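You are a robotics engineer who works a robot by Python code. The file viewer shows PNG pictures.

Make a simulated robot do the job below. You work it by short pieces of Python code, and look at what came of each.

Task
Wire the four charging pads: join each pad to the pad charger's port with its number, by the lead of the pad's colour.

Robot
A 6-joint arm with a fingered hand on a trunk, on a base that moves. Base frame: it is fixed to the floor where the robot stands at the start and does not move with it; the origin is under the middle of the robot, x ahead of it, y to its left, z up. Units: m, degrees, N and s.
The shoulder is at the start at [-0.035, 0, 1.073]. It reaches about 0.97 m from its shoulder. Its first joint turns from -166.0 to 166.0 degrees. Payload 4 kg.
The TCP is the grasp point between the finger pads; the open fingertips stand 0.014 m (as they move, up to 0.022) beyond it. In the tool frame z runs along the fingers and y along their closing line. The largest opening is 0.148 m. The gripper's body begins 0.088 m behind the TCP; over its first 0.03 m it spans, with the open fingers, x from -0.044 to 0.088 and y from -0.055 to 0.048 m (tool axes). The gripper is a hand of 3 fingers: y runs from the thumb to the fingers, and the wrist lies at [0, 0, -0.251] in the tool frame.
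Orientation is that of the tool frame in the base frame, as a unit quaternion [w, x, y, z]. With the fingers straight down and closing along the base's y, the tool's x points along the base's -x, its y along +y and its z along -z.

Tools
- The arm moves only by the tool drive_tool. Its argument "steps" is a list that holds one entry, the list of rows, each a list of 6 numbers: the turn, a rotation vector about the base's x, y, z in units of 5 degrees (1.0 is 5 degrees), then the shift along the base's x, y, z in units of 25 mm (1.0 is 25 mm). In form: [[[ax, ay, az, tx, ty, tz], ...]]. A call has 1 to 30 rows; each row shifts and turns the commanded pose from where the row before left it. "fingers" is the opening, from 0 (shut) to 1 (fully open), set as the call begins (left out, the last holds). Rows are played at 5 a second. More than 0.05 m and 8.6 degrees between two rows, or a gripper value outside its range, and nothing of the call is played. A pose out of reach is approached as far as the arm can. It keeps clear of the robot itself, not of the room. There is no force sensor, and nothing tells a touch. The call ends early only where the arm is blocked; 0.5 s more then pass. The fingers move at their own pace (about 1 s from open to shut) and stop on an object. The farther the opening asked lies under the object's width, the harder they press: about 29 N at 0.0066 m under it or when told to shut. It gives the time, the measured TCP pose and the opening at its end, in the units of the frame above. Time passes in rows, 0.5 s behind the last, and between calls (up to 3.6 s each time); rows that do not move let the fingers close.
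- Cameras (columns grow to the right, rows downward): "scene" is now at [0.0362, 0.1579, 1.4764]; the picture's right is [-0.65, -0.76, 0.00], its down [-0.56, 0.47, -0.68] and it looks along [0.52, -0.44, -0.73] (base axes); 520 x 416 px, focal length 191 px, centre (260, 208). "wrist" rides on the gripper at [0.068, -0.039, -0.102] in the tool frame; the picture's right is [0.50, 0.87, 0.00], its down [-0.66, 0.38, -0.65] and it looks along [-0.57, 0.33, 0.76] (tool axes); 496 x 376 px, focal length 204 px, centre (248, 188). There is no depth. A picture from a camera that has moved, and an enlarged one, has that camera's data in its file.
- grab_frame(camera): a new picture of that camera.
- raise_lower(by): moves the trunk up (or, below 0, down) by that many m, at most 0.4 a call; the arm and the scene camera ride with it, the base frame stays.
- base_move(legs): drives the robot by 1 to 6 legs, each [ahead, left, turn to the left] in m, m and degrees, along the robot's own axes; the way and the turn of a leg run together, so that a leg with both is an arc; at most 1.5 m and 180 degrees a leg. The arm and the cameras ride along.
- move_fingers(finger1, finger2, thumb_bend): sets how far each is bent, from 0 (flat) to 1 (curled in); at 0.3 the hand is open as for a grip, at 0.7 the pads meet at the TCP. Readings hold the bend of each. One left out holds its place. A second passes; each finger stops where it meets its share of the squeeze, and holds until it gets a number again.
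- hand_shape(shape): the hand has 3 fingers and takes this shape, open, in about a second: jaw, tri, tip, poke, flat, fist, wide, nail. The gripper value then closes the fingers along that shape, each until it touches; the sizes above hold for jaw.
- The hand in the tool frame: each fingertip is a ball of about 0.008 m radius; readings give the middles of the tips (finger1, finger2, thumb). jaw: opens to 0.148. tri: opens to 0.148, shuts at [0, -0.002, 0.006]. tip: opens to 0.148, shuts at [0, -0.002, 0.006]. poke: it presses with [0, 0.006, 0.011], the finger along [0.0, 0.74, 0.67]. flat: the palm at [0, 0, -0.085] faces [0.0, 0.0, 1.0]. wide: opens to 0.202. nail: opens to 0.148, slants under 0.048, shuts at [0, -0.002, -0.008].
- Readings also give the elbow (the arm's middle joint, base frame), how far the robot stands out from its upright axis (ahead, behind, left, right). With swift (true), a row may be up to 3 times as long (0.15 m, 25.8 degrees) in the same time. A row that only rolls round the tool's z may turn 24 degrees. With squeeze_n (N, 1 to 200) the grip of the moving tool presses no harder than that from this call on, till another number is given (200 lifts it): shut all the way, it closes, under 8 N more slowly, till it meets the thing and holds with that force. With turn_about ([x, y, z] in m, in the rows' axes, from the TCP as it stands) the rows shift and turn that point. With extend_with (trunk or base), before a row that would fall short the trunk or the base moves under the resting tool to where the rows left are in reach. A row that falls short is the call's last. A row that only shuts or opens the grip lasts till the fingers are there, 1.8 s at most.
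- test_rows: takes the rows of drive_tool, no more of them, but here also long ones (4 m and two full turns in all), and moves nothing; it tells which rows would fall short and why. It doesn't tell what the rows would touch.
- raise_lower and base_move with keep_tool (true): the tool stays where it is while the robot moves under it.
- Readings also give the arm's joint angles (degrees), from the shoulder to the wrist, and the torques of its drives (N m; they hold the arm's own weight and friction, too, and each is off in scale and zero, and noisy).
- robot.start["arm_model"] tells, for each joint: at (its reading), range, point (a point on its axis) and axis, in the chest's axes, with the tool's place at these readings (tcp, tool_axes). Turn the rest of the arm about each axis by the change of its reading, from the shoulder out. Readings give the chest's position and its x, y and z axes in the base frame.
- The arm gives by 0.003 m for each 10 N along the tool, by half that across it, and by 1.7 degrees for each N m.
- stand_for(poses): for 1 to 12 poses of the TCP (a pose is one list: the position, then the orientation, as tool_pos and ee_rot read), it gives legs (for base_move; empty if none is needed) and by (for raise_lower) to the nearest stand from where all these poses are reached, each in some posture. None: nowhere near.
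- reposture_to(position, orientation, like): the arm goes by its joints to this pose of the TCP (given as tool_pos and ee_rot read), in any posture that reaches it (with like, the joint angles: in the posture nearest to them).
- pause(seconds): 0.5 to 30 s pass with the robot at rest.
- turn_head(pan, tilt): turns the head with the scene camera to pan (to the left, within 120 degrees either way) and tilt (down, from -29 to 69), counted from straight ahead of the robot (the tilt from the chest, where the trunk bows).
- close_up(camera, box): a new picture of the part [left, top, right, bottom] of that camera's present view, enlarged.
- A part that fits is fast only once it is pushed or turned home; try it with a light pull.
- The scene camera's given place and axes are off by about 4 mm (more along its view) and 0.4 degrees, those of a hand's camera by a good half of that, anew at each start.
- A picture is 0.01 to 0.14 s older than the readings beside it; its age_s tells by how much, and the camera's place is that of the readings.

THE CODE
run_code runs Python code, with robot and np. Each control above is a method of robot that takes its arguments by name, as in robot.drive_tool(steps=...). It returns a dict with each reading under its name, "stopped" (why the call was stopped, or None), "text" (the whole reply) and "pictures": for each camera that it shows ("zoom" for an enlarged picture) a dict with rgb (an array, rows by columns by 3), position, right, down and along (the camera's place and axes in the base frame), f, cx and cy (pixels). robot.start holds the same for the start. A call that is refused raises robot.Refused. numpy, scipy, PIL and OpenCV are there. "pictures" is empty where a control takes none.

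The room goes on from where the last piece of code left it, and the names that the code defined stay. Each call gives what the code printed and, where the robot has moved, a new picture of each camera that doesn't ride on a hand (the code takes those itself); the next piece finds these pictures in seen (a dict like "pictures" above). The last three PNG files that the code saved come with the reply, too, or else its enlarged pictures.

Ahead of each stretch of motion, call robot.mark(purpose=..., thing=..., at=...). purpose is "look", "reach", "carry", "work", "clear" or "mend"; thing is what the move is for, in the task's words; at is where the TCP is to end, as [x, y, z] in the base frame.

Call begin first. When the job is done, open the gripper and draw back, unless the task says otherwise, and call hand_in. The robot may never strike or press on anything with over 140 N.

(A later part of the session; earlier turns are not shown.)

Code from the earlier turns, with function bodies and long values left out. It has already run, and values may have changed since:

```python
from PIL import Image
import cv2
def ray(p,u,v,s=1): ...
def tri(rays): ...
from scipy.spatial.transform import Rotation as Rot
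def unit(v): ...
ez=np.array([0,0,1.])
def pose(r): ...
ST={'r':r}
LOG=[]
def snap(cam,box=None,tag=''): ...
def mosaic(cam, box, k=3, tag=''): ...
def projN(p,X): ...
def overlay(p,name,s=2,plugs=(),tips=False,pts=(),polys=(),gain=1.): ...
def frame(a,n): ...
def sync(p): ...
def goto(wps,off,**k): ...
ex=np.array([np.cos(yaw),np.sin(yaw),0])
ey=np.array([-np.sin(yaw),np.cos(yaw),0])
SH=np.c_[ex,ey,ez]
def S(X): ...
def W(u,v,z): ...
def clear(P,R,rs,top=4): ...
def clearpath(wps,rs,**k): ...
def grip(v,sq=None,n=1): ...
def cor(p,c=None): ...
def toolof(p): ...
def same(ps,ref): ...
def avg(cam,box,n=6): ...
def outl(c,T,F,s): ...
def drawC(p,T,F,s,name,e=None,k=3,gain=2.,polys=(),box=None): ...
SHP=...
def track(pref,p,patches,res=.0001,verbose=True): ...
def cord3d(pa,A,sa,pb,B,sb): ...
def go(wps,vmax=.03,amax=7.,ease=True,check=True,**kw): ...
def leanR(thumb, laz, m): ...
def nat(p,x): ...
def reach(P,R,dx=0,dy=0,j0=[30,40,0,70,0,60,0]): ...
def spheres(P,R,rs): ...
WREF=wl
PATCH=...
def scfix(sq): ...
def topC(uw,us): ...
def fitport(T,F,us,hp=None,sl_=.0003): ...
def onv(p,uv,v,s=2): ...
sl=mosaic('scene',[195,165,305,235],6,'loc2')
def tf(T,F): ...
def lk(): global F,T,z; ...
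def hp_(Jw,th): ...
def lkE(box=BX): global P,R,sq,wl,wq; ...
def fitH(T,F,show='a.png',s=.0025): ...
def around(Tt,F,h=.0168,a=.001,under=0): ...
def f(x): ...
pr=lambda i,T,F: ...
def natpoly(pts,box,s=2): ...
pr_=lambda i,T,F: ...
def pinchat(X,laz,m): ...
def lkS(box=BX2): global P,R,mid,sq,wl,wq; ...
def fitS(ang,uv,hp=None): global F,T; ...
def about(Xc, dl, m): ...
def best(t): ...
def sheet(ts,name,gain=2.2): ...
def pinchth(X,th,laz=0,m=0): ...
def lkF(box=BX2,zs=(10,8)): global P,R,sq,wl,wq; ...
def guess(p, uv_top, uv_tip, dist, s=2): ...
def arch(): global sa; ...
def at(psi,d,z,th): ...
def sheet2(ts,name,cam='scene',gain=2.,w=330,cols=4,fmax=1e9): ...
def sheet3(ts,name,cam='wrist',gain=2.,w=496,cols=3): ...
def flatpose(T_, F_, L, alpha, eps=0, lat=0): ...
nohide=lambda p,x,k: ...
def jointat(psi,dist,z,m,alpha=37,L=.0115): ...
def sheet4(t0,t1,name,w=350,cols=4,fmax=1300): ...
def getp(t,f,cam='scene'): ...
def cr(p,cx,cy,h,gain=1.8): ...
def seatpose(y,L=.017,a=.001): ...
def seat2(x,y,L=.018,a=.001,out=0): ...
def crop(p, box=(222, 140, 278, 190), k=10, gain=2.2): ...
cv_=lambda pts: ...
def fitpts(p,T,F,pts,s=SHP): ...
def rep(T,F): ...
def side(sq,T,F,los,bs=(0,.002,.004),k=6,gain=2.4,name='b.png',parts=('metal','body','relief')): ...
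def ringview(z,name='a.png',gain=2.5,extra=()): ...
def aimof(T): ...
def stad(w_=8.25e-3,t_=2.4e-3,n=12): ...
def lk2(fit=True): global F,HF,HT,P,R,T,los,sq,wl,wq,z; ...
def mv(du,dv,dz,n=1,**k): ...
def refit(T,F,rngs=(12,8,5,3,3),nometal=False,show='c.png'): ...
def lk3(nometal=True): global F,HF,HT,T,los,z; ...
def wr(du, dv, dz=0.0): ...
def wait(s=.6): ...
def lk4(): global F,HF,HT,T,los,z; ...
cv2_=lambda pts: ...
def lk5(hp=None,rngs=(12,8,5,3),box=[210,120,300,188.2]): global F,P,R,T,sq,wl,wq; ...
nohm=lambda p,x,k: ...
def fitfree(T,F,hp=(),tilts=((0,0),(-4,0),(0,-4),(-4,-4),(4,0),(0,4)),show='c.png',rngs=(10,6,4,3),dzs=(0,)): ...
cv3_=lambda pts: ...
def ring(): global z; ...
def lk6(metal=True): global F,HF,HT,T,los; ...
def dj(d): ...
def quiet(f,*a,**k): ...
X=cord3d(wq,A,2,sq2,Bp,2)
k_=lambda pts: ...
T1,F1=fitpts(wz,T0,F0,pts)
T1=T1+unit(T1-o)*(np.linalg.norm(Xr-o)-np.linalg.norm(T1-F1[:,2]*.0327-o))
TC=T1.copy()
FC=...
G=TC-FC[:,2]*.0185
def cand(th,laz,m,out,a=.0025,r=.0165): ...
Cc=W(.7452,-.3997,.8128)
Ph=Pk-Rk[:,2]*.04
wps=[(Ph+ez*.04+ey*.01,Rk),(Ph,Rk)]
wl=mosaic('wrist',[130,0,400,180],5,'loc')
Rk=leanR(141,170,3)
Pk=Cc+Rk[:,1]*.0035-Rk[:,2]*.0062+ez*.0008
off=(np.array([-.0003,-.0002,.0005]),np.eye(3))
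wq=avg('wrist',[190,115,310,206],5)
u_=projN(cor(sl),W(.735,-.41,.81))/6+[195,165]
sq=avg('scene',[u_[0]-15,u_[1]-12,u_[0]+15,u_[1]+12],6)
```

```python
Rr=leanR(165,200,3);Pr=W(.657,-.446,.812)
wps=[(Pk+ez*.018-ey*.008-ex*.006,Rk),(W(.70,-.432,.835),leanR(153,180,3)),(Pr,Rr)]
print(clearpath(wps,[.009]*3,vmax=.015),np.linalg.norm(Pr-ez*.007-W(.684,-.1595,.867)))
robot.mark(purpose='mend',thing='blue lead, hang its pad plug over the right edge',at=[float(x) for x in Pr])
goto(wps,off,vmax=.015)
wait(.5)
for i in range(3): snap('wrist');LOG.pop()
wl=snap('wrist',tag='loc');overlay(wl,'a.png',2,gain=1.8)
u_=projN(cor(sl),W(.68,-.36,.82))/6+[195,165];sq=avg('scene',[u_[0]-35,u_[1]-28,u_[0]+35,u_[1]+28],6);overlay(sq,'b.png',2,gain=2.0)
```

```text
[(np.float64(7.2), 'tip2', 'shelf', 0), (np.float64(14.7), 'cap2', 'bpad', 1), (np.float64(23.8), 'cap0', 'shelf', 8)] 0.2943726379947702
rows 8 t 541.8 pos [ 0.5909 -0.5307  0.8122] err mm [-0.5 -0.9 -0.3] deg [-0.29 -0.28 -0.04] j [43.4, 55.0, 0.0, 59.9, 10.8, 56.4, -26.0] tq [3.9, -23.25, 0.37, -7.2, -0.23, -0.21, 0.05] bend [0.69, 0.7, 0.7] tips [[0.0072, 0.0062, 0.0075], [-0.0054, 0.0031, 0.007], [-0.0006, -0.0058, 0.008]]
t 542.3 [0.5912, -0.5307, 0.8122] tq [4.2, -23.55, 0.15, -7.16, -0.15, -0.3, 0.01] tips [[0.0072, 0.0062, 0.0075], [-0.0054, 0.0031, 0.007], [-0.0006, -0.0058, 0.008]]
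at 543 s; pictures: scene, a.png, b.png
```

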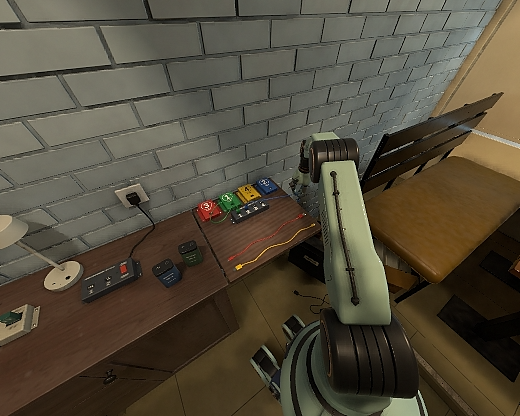

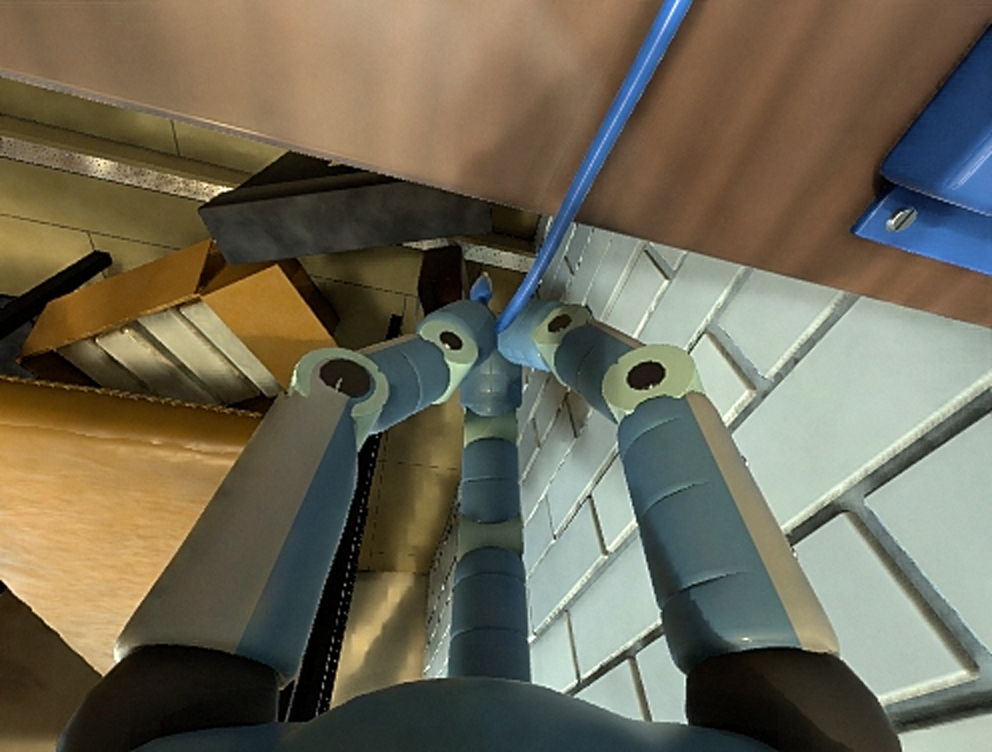

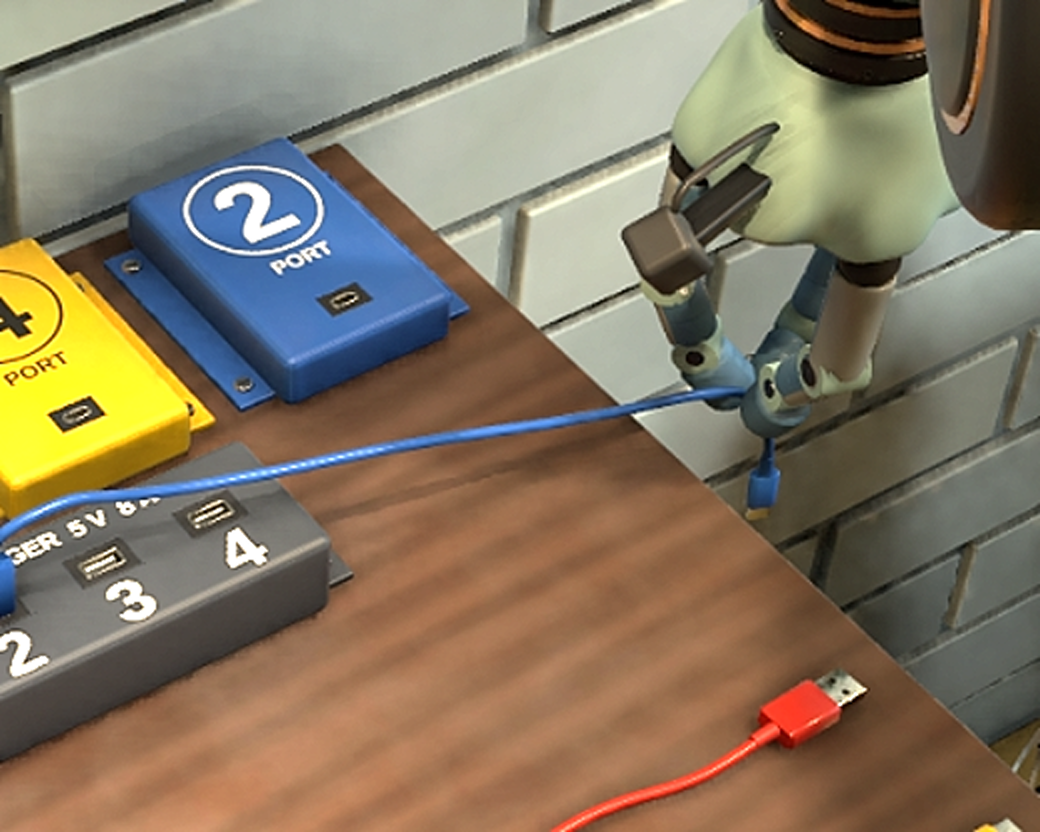

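```python
wq=avg('wrist',[215,125,290,182],8);same([wq],wl);P,R=toolof(wl)
Image.fromarray(crop(wq,(220,128,285,182),16,2.6)).save('a.png')
u_=projN(cor(sl),P-ez*.03)/6+[195,165];sq=avg('scene',[u_[0]-8.75,u_[1]-7,u_[0]+8.75,u_[1]+7],12);same([sq],sl);overlay(sq,'b.png',2,gain=2.3,pts=[P+R@t for t in wl['tips']])
print(S(P))
```

```text
[ 0.6561 -0.4469  0.8116]
at 545 s; pictures: a.png, b.png
```

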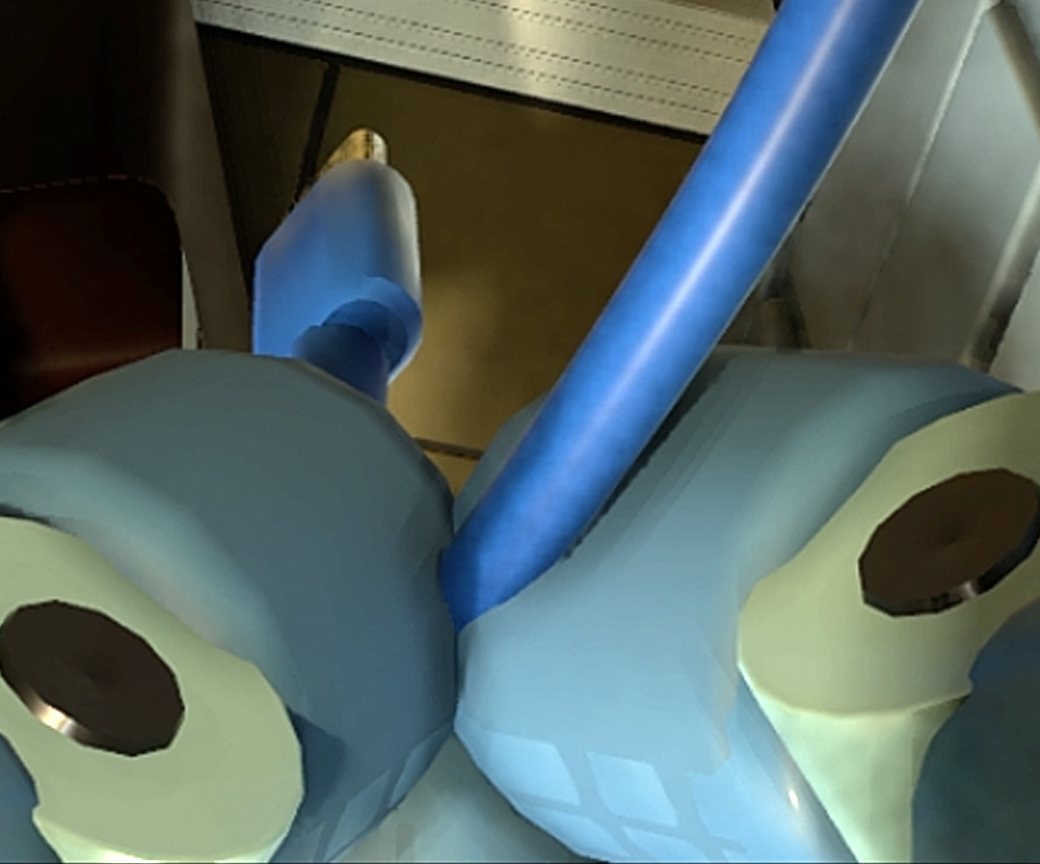

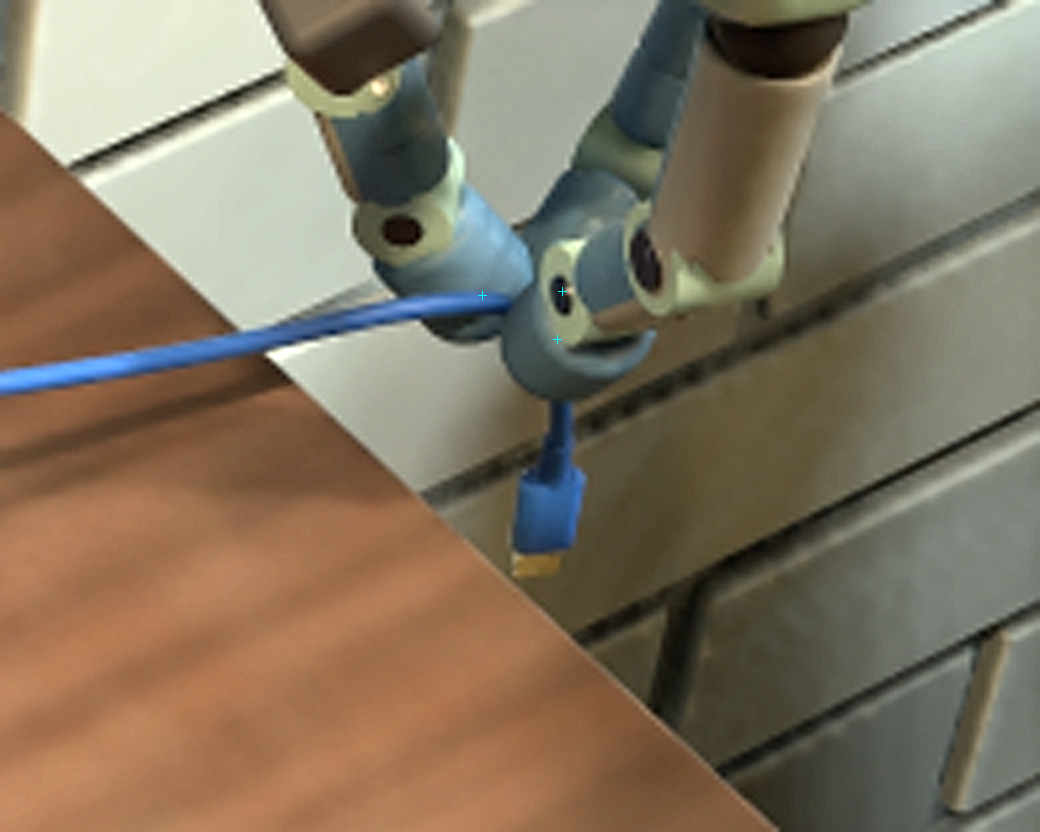

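```python
import time, inspect
w_=snap('wrist');Image.fromarray(cv2.resize(np.clip(w_['rgb']*1.3,0,255).astype(np.uint8),None,fx=2,fy=2,interpolation=cv2.INTER_CUBIC)).save('a.png')
s_=snap('scene');P,R=pose(ST['r']);u=projN(cor(s_),P-ez*.03);print(u,S(P))
sq=avg('scene',[u[0]-50,u[1]-45,u[0]+50,u[1]+35],4);Image.fromarray(cv2.resize(sq['rgb'],None,fx=2,fy=2,interpolation=cv2.INTER_CUBIC)).save('b.png')
Image.fromarray(cv2.resize(s_['rgb'],None,fx=2,fy=2,interpolation=cv2.INTER_CUBIC)).save('c.png')
print(ST['r']['text'])
```

```text
[297.4588 197.6363] [ 0.6566 -0.4472  0.8122]
t: 542.3
tool_pos: [0.5912, -0.5307, 0.8122]
ee_rot: [0.013, 0.833, 0.553, 0.024]
width: 0.0
shape: jaw
bend: [0.69, 0.7, 0.7]
fingertips: [[0.0072, 0.0062, 0.0075], [-0.0054, 0.0031, 0.007], [-0.0006, -0.0058, 0.008]]
joint angles: [43.4, 55.0, 0.0, 59.8, 10.8, 56.4, -25.8]
joint torques: [4.2, -23.55, 0.15, -7.16, -0.15, -0.3, 0.01]
elbow: [0.3618, -0.3058, 1.2109]
trunk travel left (down, up): [-0.225, 0.092]
robot x, y, heading: [0.1291, -0.0757, -0.1]
stands out: [0.508, 0.303, 0.359, 0.51]
chest position: [0.0651, -0.0808, 1.076]
chest axes: [[0.9856, 0.0, -0.1693], [0.0, 1.0, -0.0001], [0.1693, 0.0001, 0.9856]]
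head pan, tilt: [-40.4, 47.0]
at 545 s; pictures: a.png, b.png, c.png
```

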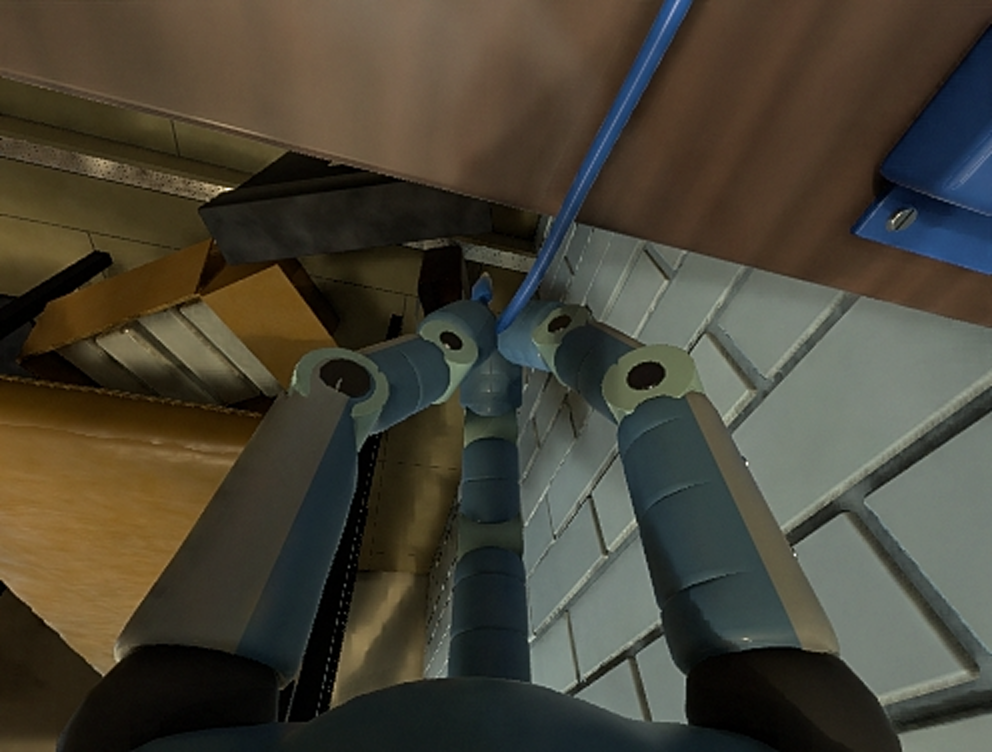

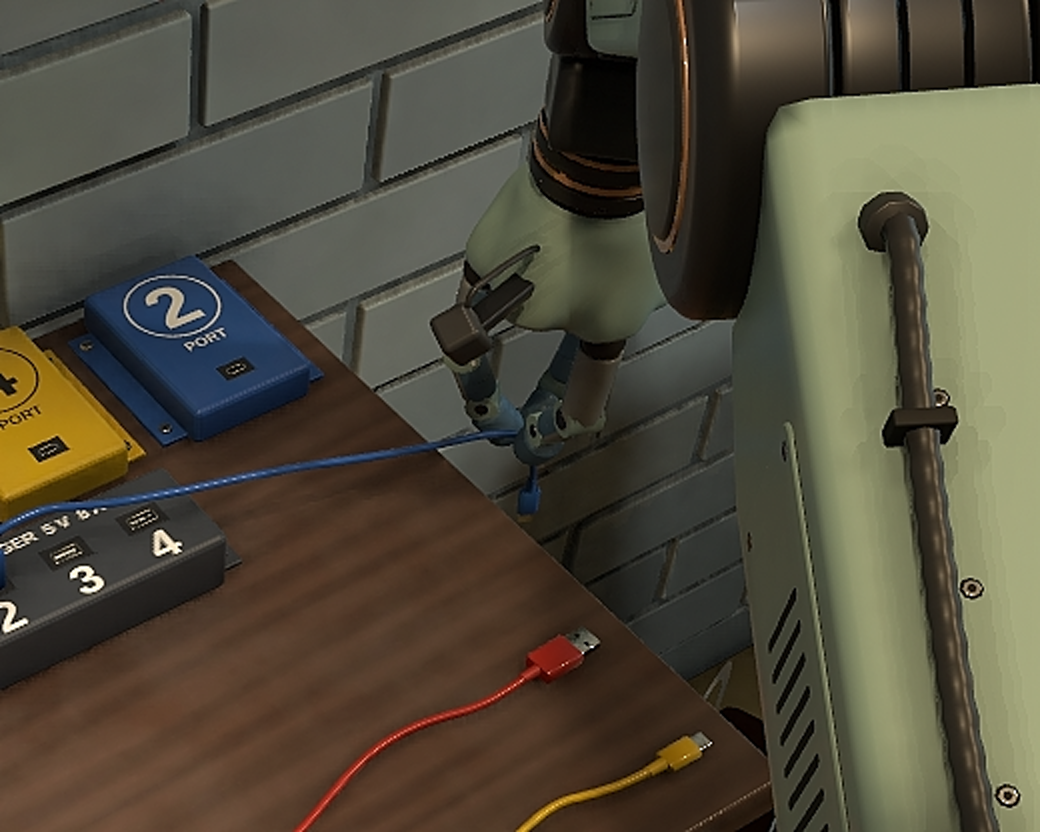

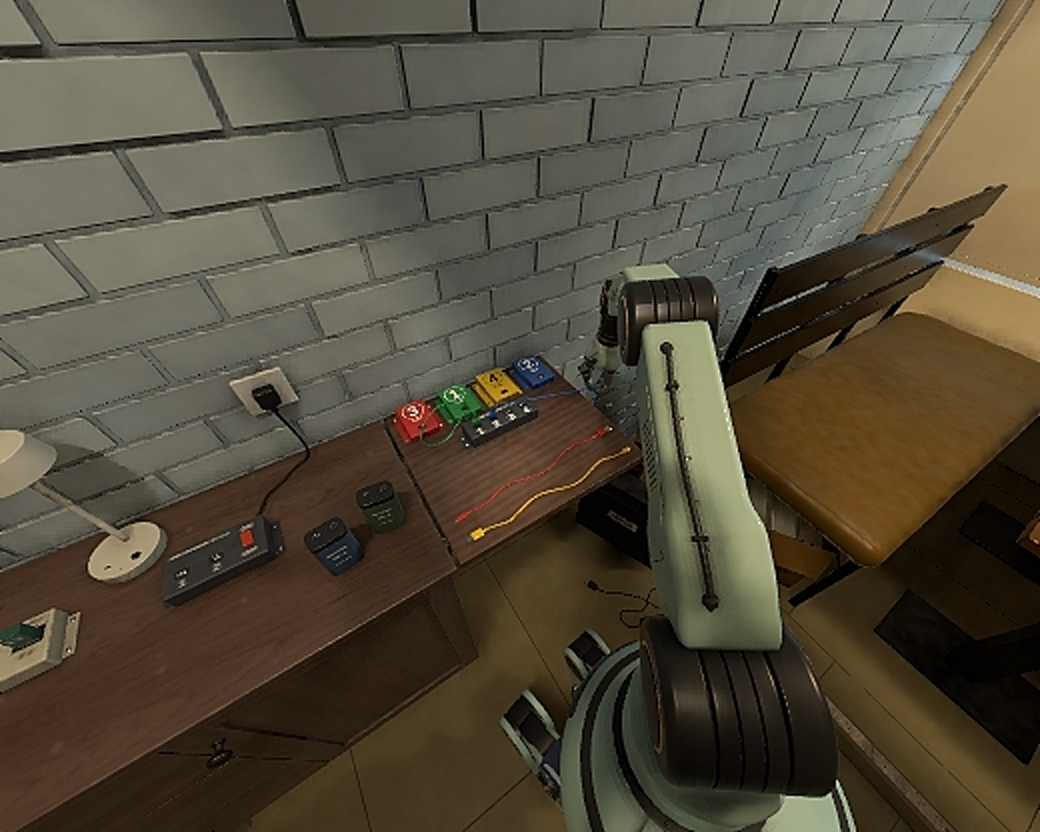

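```python
robot.mark(purpose='mend',thing='blue lead USB-C plug',at=[float(x) for x in ST['r']['tool_pos']])
r=grip(0.13,5,5)
r=robot.pause(seconds=1.0);ST['r']=r
for i in range(3): snap('wrist');LOG.pop()
wq=avg('wrist',[210,110,300,178.2],6);wl=mosaic('wrist',[130,20,400,200],5,'loc');same([wq],wl)
w_=snap('wrist');Image.fromarray(cv2.resize(np.clip(w_['rgb']*1.3,0,255).astype(np.uint8),None,fx=2,fy=2,interpolation=cv2.INTER_CUBIC)).save('a.png')
P,R=pose(ST['r']);u=projN(cor(s_),P-ez*.04)
sq=avg('scene',[u[0]-25,u[1]-20,u[0]+25,u[1]+20],6);Image.fromarray(cv2.resize(np.clip(sq['rgb']*1.6,0,255).astype(np.uint8),None,fx=2,fy=2,interpolation=cv2.INTER_CUBIC)).save('b.png')
Image.fromarray(crop(wq,(210,110,300,178),12,2.2)).save('c.png')
```

```text
None t 546.6 pos [0.5912, -0.5309, 0.8121] width 0.0199 bend [0.65, 0.65, 0.65] tips [[0.0163, 0.0087, 0.0054], [-0.0155, 0.0094, 0.0056], [0.0001, -0.0178, 0.0063]] tq [3.59, -24.07, 0.12, -7.27, 0.04, -0.1, 0.0]
at 548 s; pictures: scene, a.png, b.png, c.png
```

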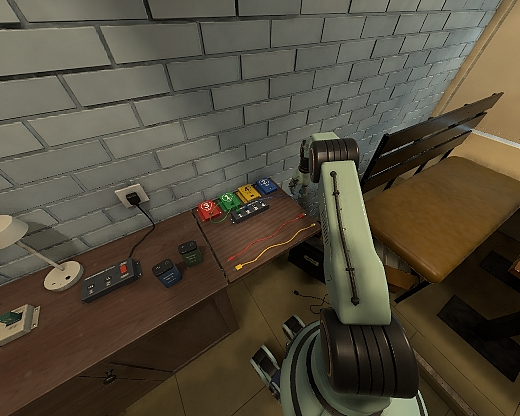

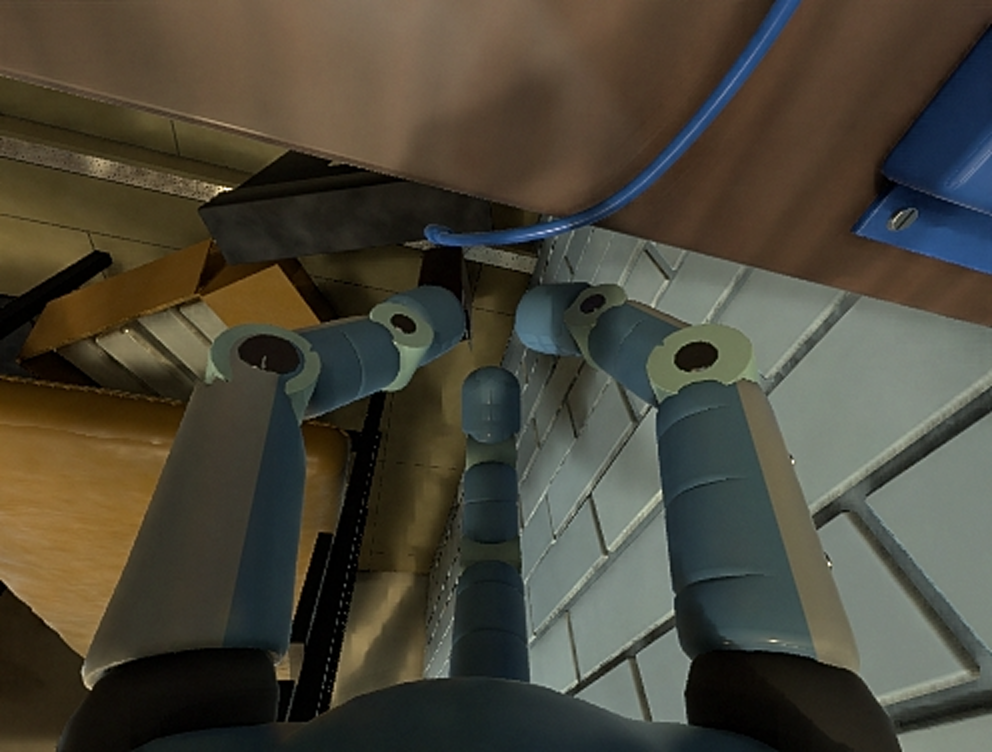

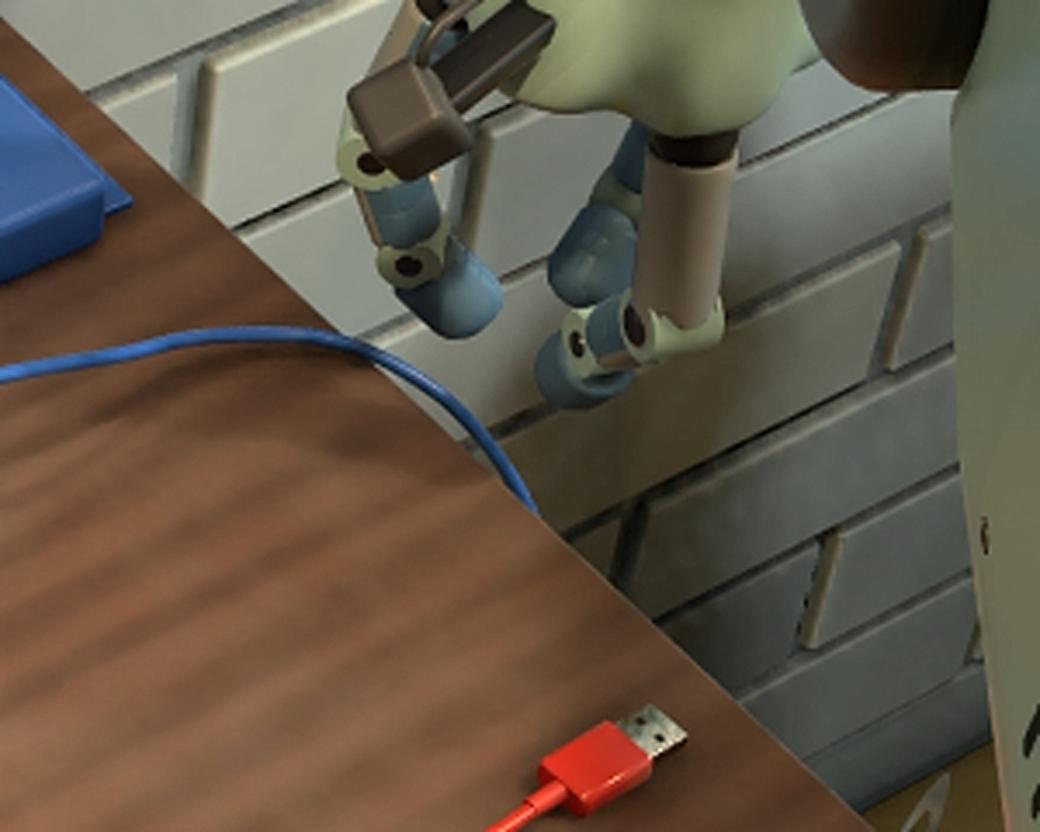

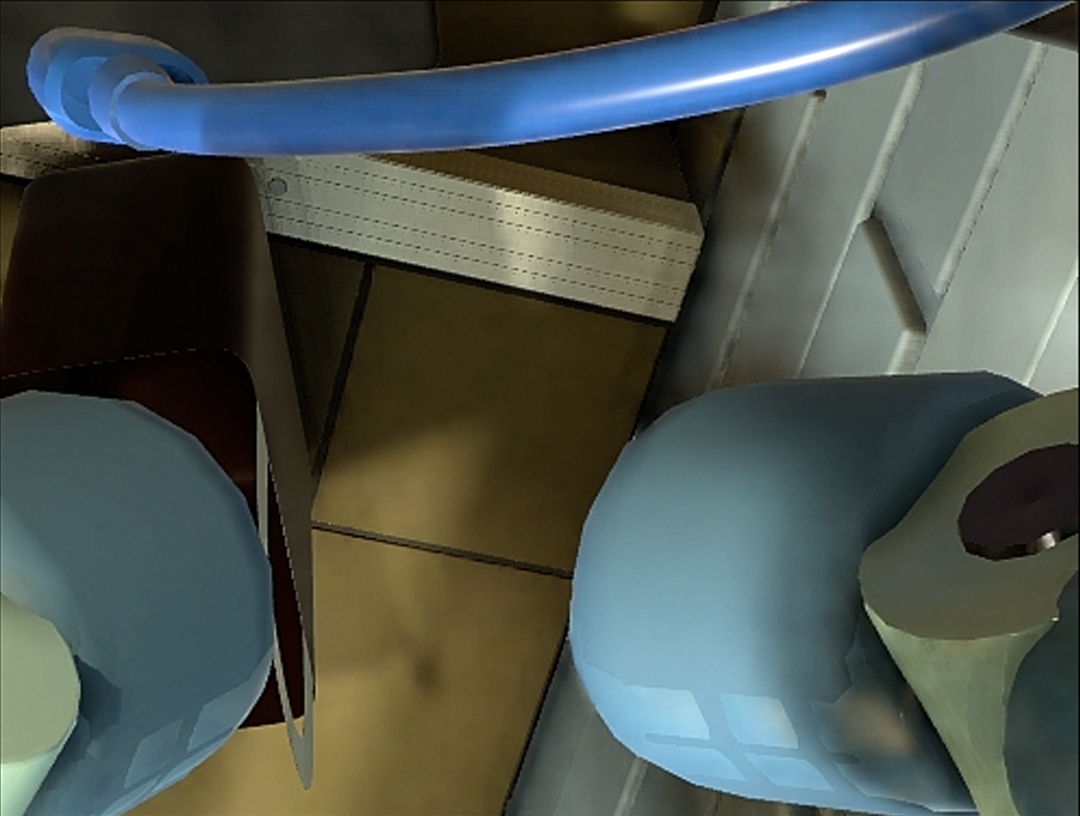

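```python
wq=avg('wrist',[200,100,245,134.1],6);same([wq],wl)
Image.fromarray(crop(wq,(200,100,245,134),24,2.0)).save('c.png')
# cord points (picture a.png at 2x of w_), scene b.png at 2x of sq
A=[(445,239),(470,240),(500,238),(540,233),(580,221),(620,200),(660,166),(700,125)]
B=[(0,372),(100,356),(200,337),(260,333),(320,338),(370,353),(420,382),(460,412),(495,452),(530,505),(560,555),(585,605)]
X=cord3d(w_,A,2,sq,B,2)
o,d=ray(cor(w_),432,233,2);print(S(o),S(d))
for L in (.14,.15,.16,.17,.18,.19,.2): print(L,S(o+d*L).round(4))
```

```text
(445, 239) [ 0.6369 -0.4299  0.7735] 0.0 216
(470, 240) [ 0.6439 -0.4224  0.7882] 0.03 192
(500, 238) [ 0.6512 -0.4164  0.7968] 0.05 169
(540, 233) [ 0.6606 -0.4107  0.8017] 0.06 145
(580, 221) [ 0.6684 -0.4036  0.8068] 0.0 125
(620, 200) [ 0.6748 -0.3955  0.8101] 0.12 104
(660, 166) [ 0.6788 -0.386   0.8135] 0.02 87
(700, 125) [ 0.6816 -0.3767  0.8165] 0.01 72
[ 0.6324 -0.3736  0.9106] [-0.0011 -0.3741 -0.9274]
0.14 [ 0.6322 -0.4259  0.7807]
0.15 [ 0.6322 -0.4297  0.7715]
0.16 [ 0.6322 -0.4334  0.7622]
0.17 [ 0.6322 -0.4372  0.7529]
0.18 [ 0.6322 -0.4409  0.7437]
0.19 [ 0.6322 -0.4446  0.7344]
0.2 [ 0.6322 -0.4484  0.7251]
at 548 s; pictures: c.png
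```

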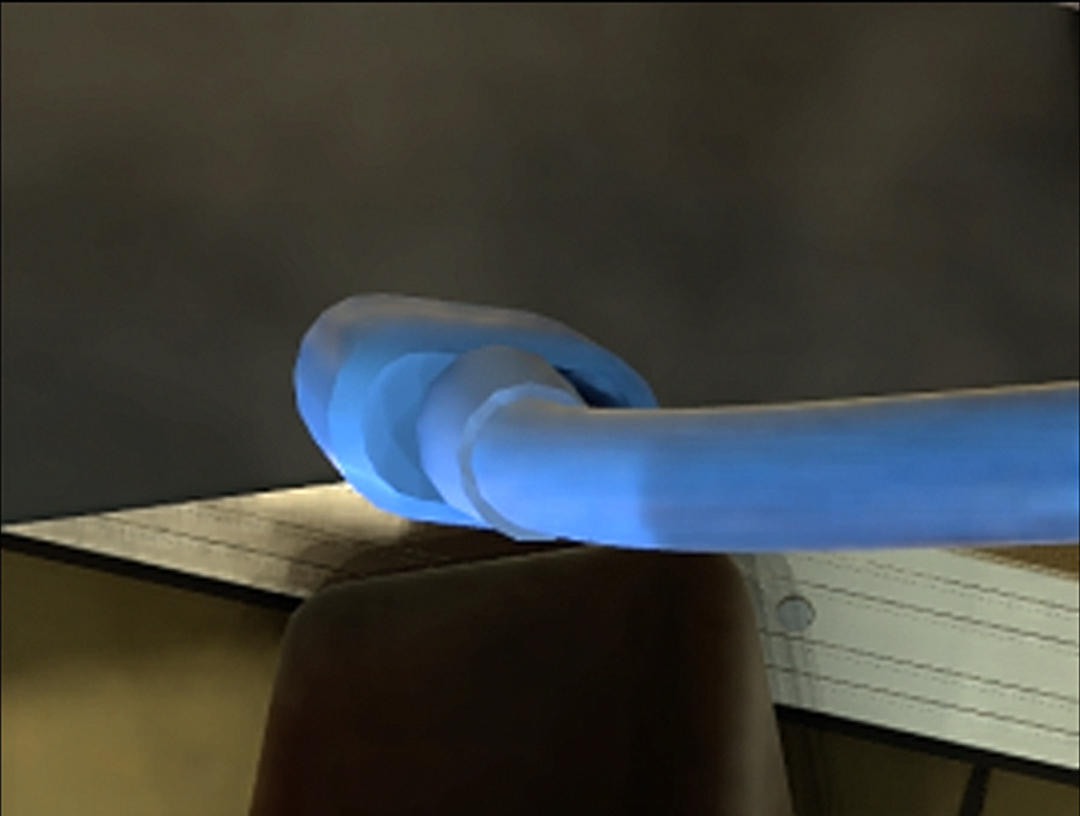

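```python
c24=lambda L:[(200+x/24,100+y/24) for x,y in L]
pts={'body':c24([(296,375),(305,330),(335,302),(380,293),(450,300),(520,312),(570,335),(620,362),(650,395),(305,420),(325,452),(350,487),(390,512),(440,523)]),
     'relief':c24([(418,425),(425,395),(450,362),(500,346),(540,358),(430,470),(460,505),(500,532),(530,541)])}
F0=frame(unit(ex*-.1+ey*-.3-ez*.93),ey)
o,d=ray(cor(w_),434,233,2);T0=o+d*.165+F0[:,2]*.022
T,F=fitpts(wq,T0,F0,pts);T,F=fitpts(wq,T,F,pts)
print('tip',S(T).round(4),'axis',S(F[:,2]).round(3),'wide',S(F[:,0]).round(3),'top',S(T-F[:,2]*.0327).round(4))
drawC(wq,T,F,SHP,'c.png',k=5)
```

```text
rms 1.08
rms 1.08
tip [ 0.6335 -0.4453  0.73  ] axis [-0.11  -0.314 -0.943] wide [-0.991 -0.037  0.128] top [ 0.6371 -0.435   0.7608]
at 548 s; pictures: c.png
```

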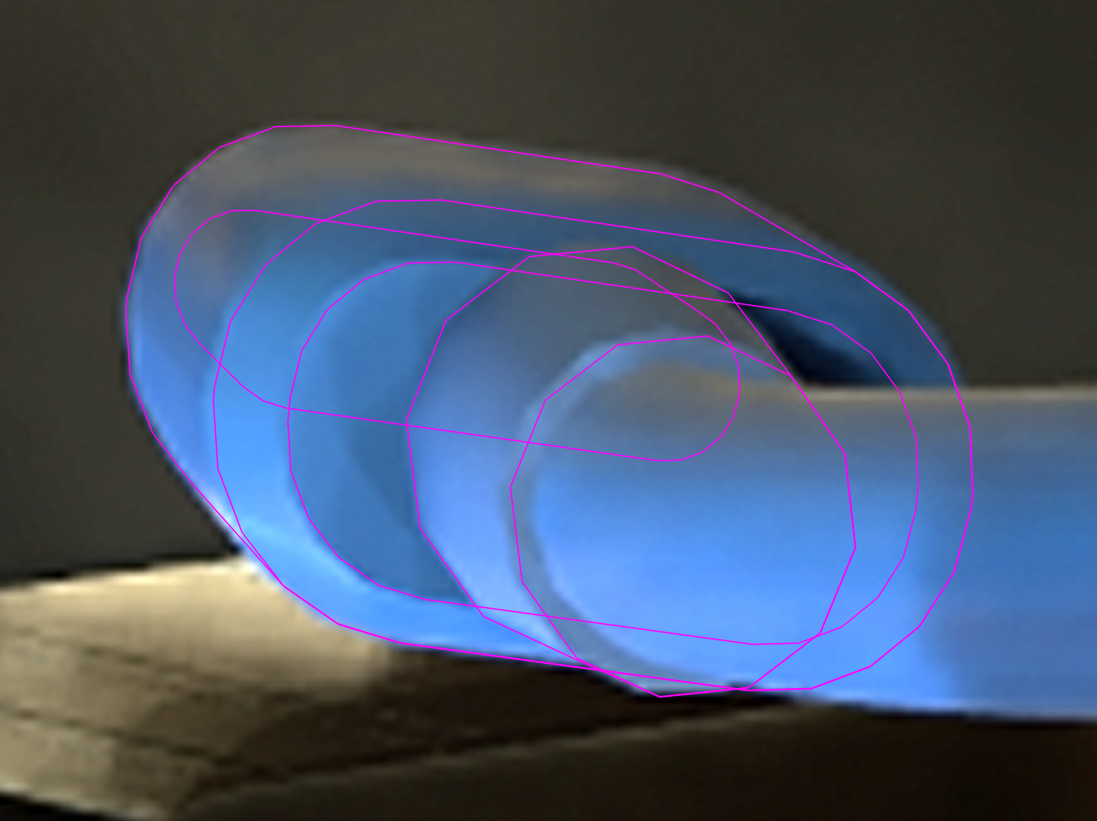

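```python
f1d=np.array([.866,.5,0]);f1t=np.array([-.5,.866,0])
def gpose(T,F,wd,tilt,roll,h=.0185,a=.001,out=0.):
    # wd: wide axis toward the narrow-end finger (finger 1); tilt about it, roll about the hand's axis
    zc=Rot.from_rotvec(wd*np.radians(tilt)).as_matrix()@F[:,2]
    e=Rot.from_rotvec(-zc*np.radians(roll)).as_matrix()@wd
    R_=np.c_[e,np.cross(zc,e),zc]@np.c_[f1d,f1t,[0,0,1]].T
    R_=Rot.from_matrix(R_).as_matrix()
    G=T-F[:,2]*h
    return G+wd*a-ey*out-zc*.0062,R_
CORD=np.r_[[T-F[:,2]*.0327],X[1:]]
def corddist(P_,R_,rs,C):
    t=np.linspace(0,len(C)-1,60);Cc=np.array([np.interp(t,np.arange(len(C)),C[:,k]) for k in range(3)]).T
    return sorted((round((np.linalg.norm(Cc-c,axis=1).min()-r_-.0018)*1000,1),n) for n,c,r_ in spheres(P_,R_,rs))[:2]
wd=-F[:,0] if S(F[:,0])[0]<0 else F[:,0]
for tilt in (25,30,34):
  for roll in (10,15,20):
    for out in (0,.003):
        P_,R_=gpose(T,F,wd,tilt,roll,out=out)
        th=np.degrees(np.arctan2(*S(-R_[:,1])[[1,0]]))
        print(tilt,roll,out,'z',S(R_[:,2]).round(2),'th',th.round(0),clear(P_,R_,[.017]*3,2),corddist(P_,R_,[.017]*3,CORD))
```

```text
25 10 0 z [-0.13  0.12 -0.98] th 132.0 [(np.float64(-5.5), 'mj2', 'shelf'), (np.float64(-0.6), 'l2', 'shelf')] [(np.float64(7.3), 'cap2'), (np.float64(9.4), 'dj2')]
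25 10 0.003 z [-0.13  0.12 -0.98] th 132.0 [(np.float64(-2.7), 'mj2', 'shelf'), (np.float64(2.4), 'l2', 'shelf')] [(np.float64(5.6), 'cap2'), (np.float64(8.2), 'dj2')]
25 15 0 z [-0.13  0.12 -0.98] th 137.0 [(np.float64(-2.9), 'mj2', 'shelf'), (np.float64(1.8), 'l2', 'shelf')] [(np.float64(7.7), 'cap2'), (np.float64(9.9), 'tip2')]
25 15 0.003 z [-0.13  0.12 -0.98] th 137.0 [(np.float64(-0.1), 'mj2', 'shelf'), (np.float64(4.8), 'l2', 'shelf')] [(np.float64(6.2), 'cap2'), (np.float64(8.9), 'tip2')]
25 20 0 z [-0.13  0.12 -0.98] th 142.0 [(np.float64(-0.1), 'mj2', 'shelf'), (np.float64(4.3), 'l2', 'shelf')] [(np.float64(8.1), 'cap2'), (np.float64(10.2), 'tip2')]
25 20 0.003 z [-0.13  0.12 -0.98] th 142.0 [(np.float64(2.9), 'mj2', 'shelf'), (np.float64(7.3), 'l2', 'shelf')] [(np.float64(6.9), 'cap2'), (np.float64(9.4), 'tip2')]
30 10 0 z [-0.13  0.2  -0.97] th 132.0 [(np.float64(-0.2), 'mj2', 'shelf'), (np.float64(2.9), 'l2', 'shelf')] [(np.float64(6.3), 'cap2'), (np.float64(8.3), 'dj2')]
30 10 0.003 z [-0.13  0.2  -0.97] th 132.0 [(np.float64(2.6), 'mj2', 'shelf'), (np.float64(5.9), 'l2', 'shelf')] [(np.float64(5.0), 'cap2'), (np.float64(7.5), 'dj2')]
30 15 0 z [-0.13  0.2  -0.97] th 137.0 [(np.float64(2.3), 'mj2', 'shelf'), (np.float64(5.2), 'l2', 'shelf')] [(np.float64(7.0), 'cap2'), (np.float64(9.1), 'tip2')]
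30 15 0.003 z [-0.13  0.2  -0.97] th 137.0 [(np.float64(5.1), 'mj2', 'shelf'), (np.float64(8.2), 'l2', 'shelf')] [(np.float64(5.7), 'cap2'), (np.float64(8.1), 'tip2')]
30 20 0 z [-0.13  0.2  -0.97] th 142.0 [(np.float64(5.0), 'mj2', 'shelf'), (np.float64(7.7), 'l2', 'shelf')] [(np.float64(7.5), 'cap2'), (np.float64(9.5), 'tip2')]
30 20 0.003 z [-0.13  0.2  -0.97] th 142.0 [(np.float64(7.9), 'mj2', 'shelf'), (np.float64(10.7), 'l2', 'shelf')] [(np.float64(6.5), 'cap2'), (np.float64(8.7), 'tip2')]
34 10 0 z [-0.13  0.27 -0.95] th 132.0 [(np.float64(4.0), 'mj2', 'shelf'), (np.float64(5.8), 'dj2', 'shelf')] [(np.float64(5.6), 'cap2'), (np.float64(7.6), 'dj2')]
34 10 0.003 z [-0.13  0.27 -0.95] th 132.0 [(np.float64(6.8), 'mj2', 'shelf'), (np.float64(8.8), 'dj2', 'shelf')] [(np.float64(4.4), 'cap2'), (np.float64(6.9), 'tip2')]
34 15 0 z [-0.13  0.27 -0.95] th 137.0 [(np.float64(6.4), 'mj2', 'shelf'), (np.float64(7.6), 'dj2', 'shelf')] [(np.float64(6.4), 'cap2'), (np.float64(8.5), 'tip2')]
34 15 0.003 z [-0.13  0.27 -0.95] th 137.0 [(np.float64(9.3), 'mj2', 'shelf'), (np.float64(10.6), 'dj2', 'shelf')] [(np.float64(5.4), 'cap2'), (np.float64(7.5), 'tip2')]
34 20 0 z [-0.13  0.27 -0.95] th 142.0 [(np.float64(9.1), 'mj2', 'shelf'), (np.float64(9.6), 'dj2', 'shelf')] [(np.float64(7.1), 'cap2'), (np.float64(9.0), 'tip2')]
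34 20 0.003 z [-0.13  0.27 -0.95] th 142.0 [(np.float64(12.0), 'mj2', 'shelf'), (np.float64(12.6), 'dj2', 'shelf')] [(np.float64(6.2), 'cap2'), (np.float64(8.2), 'tip2')]
at 548 s; pictures: none, as the robot has not moved
```

```python
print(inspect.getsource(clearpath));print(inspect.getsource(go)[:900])
Pg,Rg=gpose(T,F,wd,31,18,out=.002)
P,R=toolof(wl);Pp=Pg-Rg[:,2]*.024
for s_i in np.linspace(0,1,6):
    Ri=Rot.from_rotvec(Rot.from_matrix(Rg@R.T).as_rotvec()*s_i).as_matrix()@R;Pi=P+(Pp-P)*s_i
    print(S(Pi).round(3),clear(Pi,Ri,[.018]*3,1),corddist(Pi,Ri,[.018]*3,CORD))
print(clear(Pg,Rg,[.018]*3,2))
```

```text
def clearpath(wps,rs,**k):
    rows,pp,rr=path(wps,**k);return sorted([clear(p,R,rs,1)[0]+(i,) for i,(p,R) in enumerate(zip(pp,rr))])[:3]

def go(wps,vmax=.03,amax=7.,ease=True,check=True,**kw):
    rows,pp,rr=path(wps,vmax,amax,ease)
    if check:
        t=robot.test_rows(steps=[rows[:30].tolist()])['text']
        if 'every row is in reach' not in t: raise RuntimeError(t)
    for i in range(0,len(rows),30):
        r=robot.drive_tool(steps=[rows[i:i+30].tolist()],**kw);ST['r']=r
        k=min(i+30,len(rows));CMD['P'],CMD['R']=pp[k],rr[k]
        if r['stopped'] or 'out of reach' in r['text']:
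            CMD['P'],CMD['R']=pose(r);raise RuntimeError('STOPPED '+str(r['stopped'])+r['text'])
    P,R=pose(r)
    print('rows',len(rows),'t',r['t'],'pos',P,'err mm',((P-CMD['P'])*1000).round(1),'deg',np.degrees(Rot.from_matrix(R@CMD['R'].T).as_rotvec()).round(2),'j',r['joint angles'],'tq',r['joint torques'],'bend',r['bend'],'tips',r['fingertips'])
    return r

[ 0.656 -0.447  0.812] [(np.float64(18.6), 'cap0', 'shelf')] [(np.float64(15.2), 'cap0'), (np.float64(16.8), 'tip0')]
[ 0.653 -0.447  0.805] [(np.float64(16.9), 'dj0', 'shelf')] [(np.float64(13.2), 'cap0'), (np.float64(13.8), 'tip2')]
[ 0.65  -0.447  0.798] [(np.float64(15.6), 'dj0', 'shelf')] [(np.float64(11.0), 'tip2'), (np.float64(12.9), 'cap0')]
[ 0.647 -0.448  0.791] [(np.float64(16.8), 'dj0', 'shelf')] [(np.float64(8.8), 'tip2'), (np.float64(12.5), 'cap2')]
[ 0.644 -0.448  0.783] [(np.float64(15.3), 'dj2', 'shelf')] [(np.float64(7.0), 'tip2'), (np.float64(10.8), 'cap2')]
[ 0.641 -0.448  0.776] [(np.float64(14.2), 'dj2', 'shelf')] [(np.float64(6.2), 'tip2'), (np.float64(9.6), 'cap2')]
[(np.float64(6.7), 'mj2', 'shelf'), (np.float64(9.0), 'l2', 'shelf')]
at 548 s; pictures: none, as the robot has not moved
```

```python
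off=sync(wl)
robot.mark(purpose='mend',thing='blue lead USB-C plug',at=Pg.tolist())
r=goto([(Pp,Rg)],off,vmax=.012,amax=6)
T1,F1,wq1=T.copy(),F.copy(),wq
def lookH(T,F,half=24,gain=2.2):
    global wq,wl,P,R
    for i in range(3): snap('wrist');LOG.pop()
    wl=mosaic('wrist',[130,20,400,200],5,'loc')
    u_=nat(wl,projN(cor(wl),T-F[:,2]*.018));b=[int(u_[0]-half*1.32),int(u_[1]-half)];b+=[b[0]+int(2.64*half),b[1]+2*half]
    wq=avg('wrist',b,6);same([wq],wl);P,R=toolof(wl)
    k=int(1000/(b[2]-b[0]));im=crop(wq,b,k,gain).copy();H=outl(cor(wq),T,F,SHP)
    for h in H.values(): cv2.polylines(im,[np.round(((nat(wq,h)-b[:2])*k-.5)*16).astype(np.int32)],True,(255,0,255),1,cv2.LINE_AA,4)
    Image.fromarray(im).save('a.png');print('box',b,'k',k);return lambda L:[(b[0]+x/k,b[1]+y/k) for x,y in L]
cv_=lookH(T,F)
overlay(wl,'b.png',1,gain=1.4)
```

```text
rows 6 t 549.3 pos [ 0.5773 -0.5305  0.7756] err mm [ 1.4 -1.9 -1.8] deg [-0.33 -0.1  -0.13] j [45.0, 76.4, 0.0, 22.7, 12.2, 88.0, 1.0] tq [4.1, -25.48, 0.05, -7.02, 0.22, 0.08, -0.05] bend [0.65, 0.65, 0.65] tips [[0.0163, 0.0087, 0.0054], [-0.0155, 0.0094, 0.0056], [0.0001, -0.0178, 0.0063]]
box [211, 127, 274, 175] k 15
at 549 s; pictures: scene, a.png, b.png
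```

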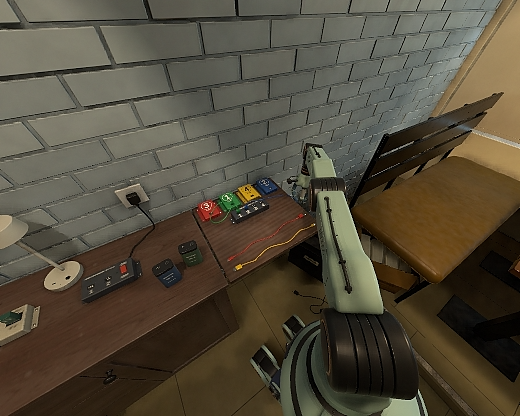

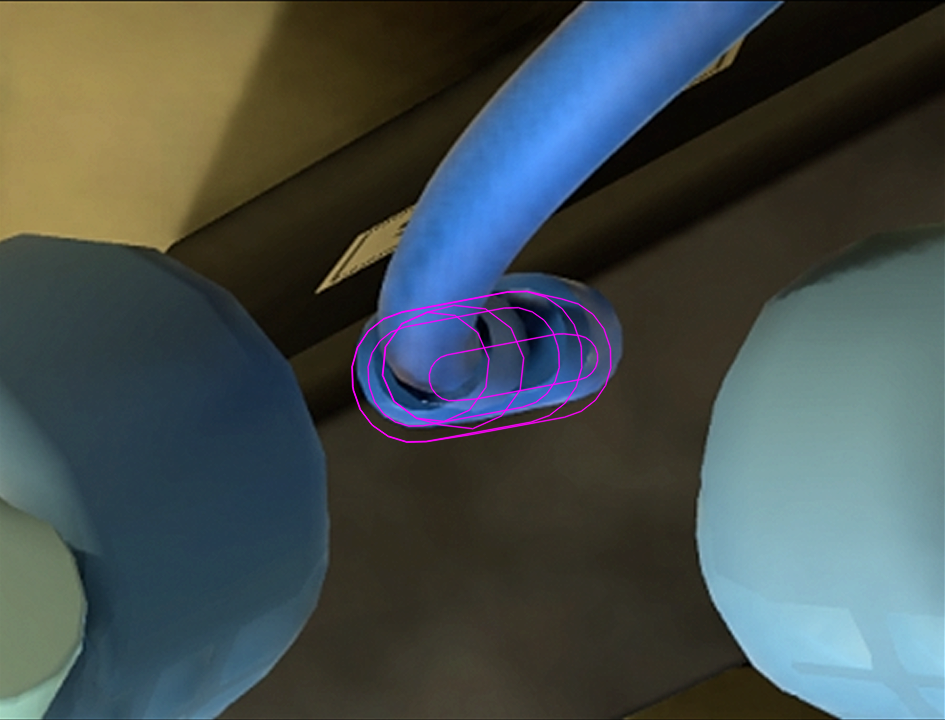

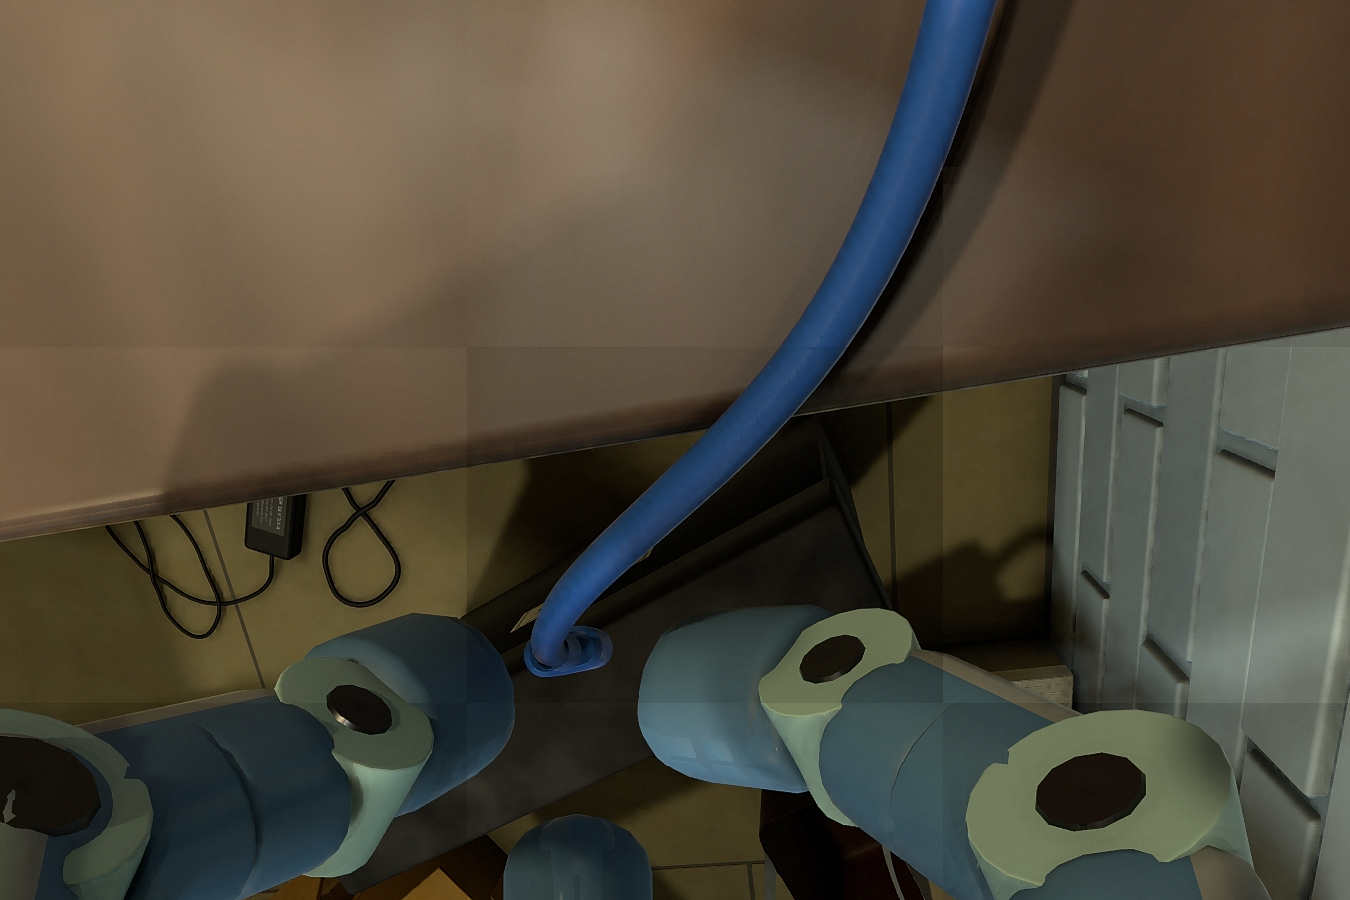

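```python
pts={'body':cv_([(358,365),(362,335),(375,316),(365,395),(385,416),(415,427),(470,422),(530,412),(575,401),(605,383),(622,350),(618,315),(598,290),(560,274),(525,273)]),
     'relief':cv_([(384,365),(393,388),(415,402),(470,403),(510,390),(524,360),(522,325),(505,303)])}
T,F=fitpts(wq,T1,F1,pts);T,F=fitpts(wq,T,F,pts)
print('tip',S(T).round(4),'axis',S(F[:,2]).round(3),'wide',S(F[:,0]).round(3),'top',S(T-F[:,2]*.0327).round(4))
drawC(wq,T,F,SHP,'c.png',k=5)
G1=T1-F1[:,2]*.023;G2=T-F[:,2]*.023
x,e=tri([(cor(wq1)['position'],unit(G1-cor(wq1)['position'])),(cor(wq)['position'],unit(G2-cor(wq)['position']))]);print(S(G1).round(4),S(G2).round(4),S(x).round(4),e)
```

```text
rms 1.0
rms 1.0
tip [ 0.6345 -0.4447  0.7293] axis [-0.075 -0.318 -0.945] wide [-0.989 -0.099  0.112] top [ 0.637  -0.4343  0.7602]
[ 0.6361 -0.438   0.7517] [ 0.6362 -0.4374  0.751 ] [ 0.6362 -0.4377  0.7515] [0.0004179234862724196, 0.0004179234862724672]
at 549 s; pictures: c.png
```

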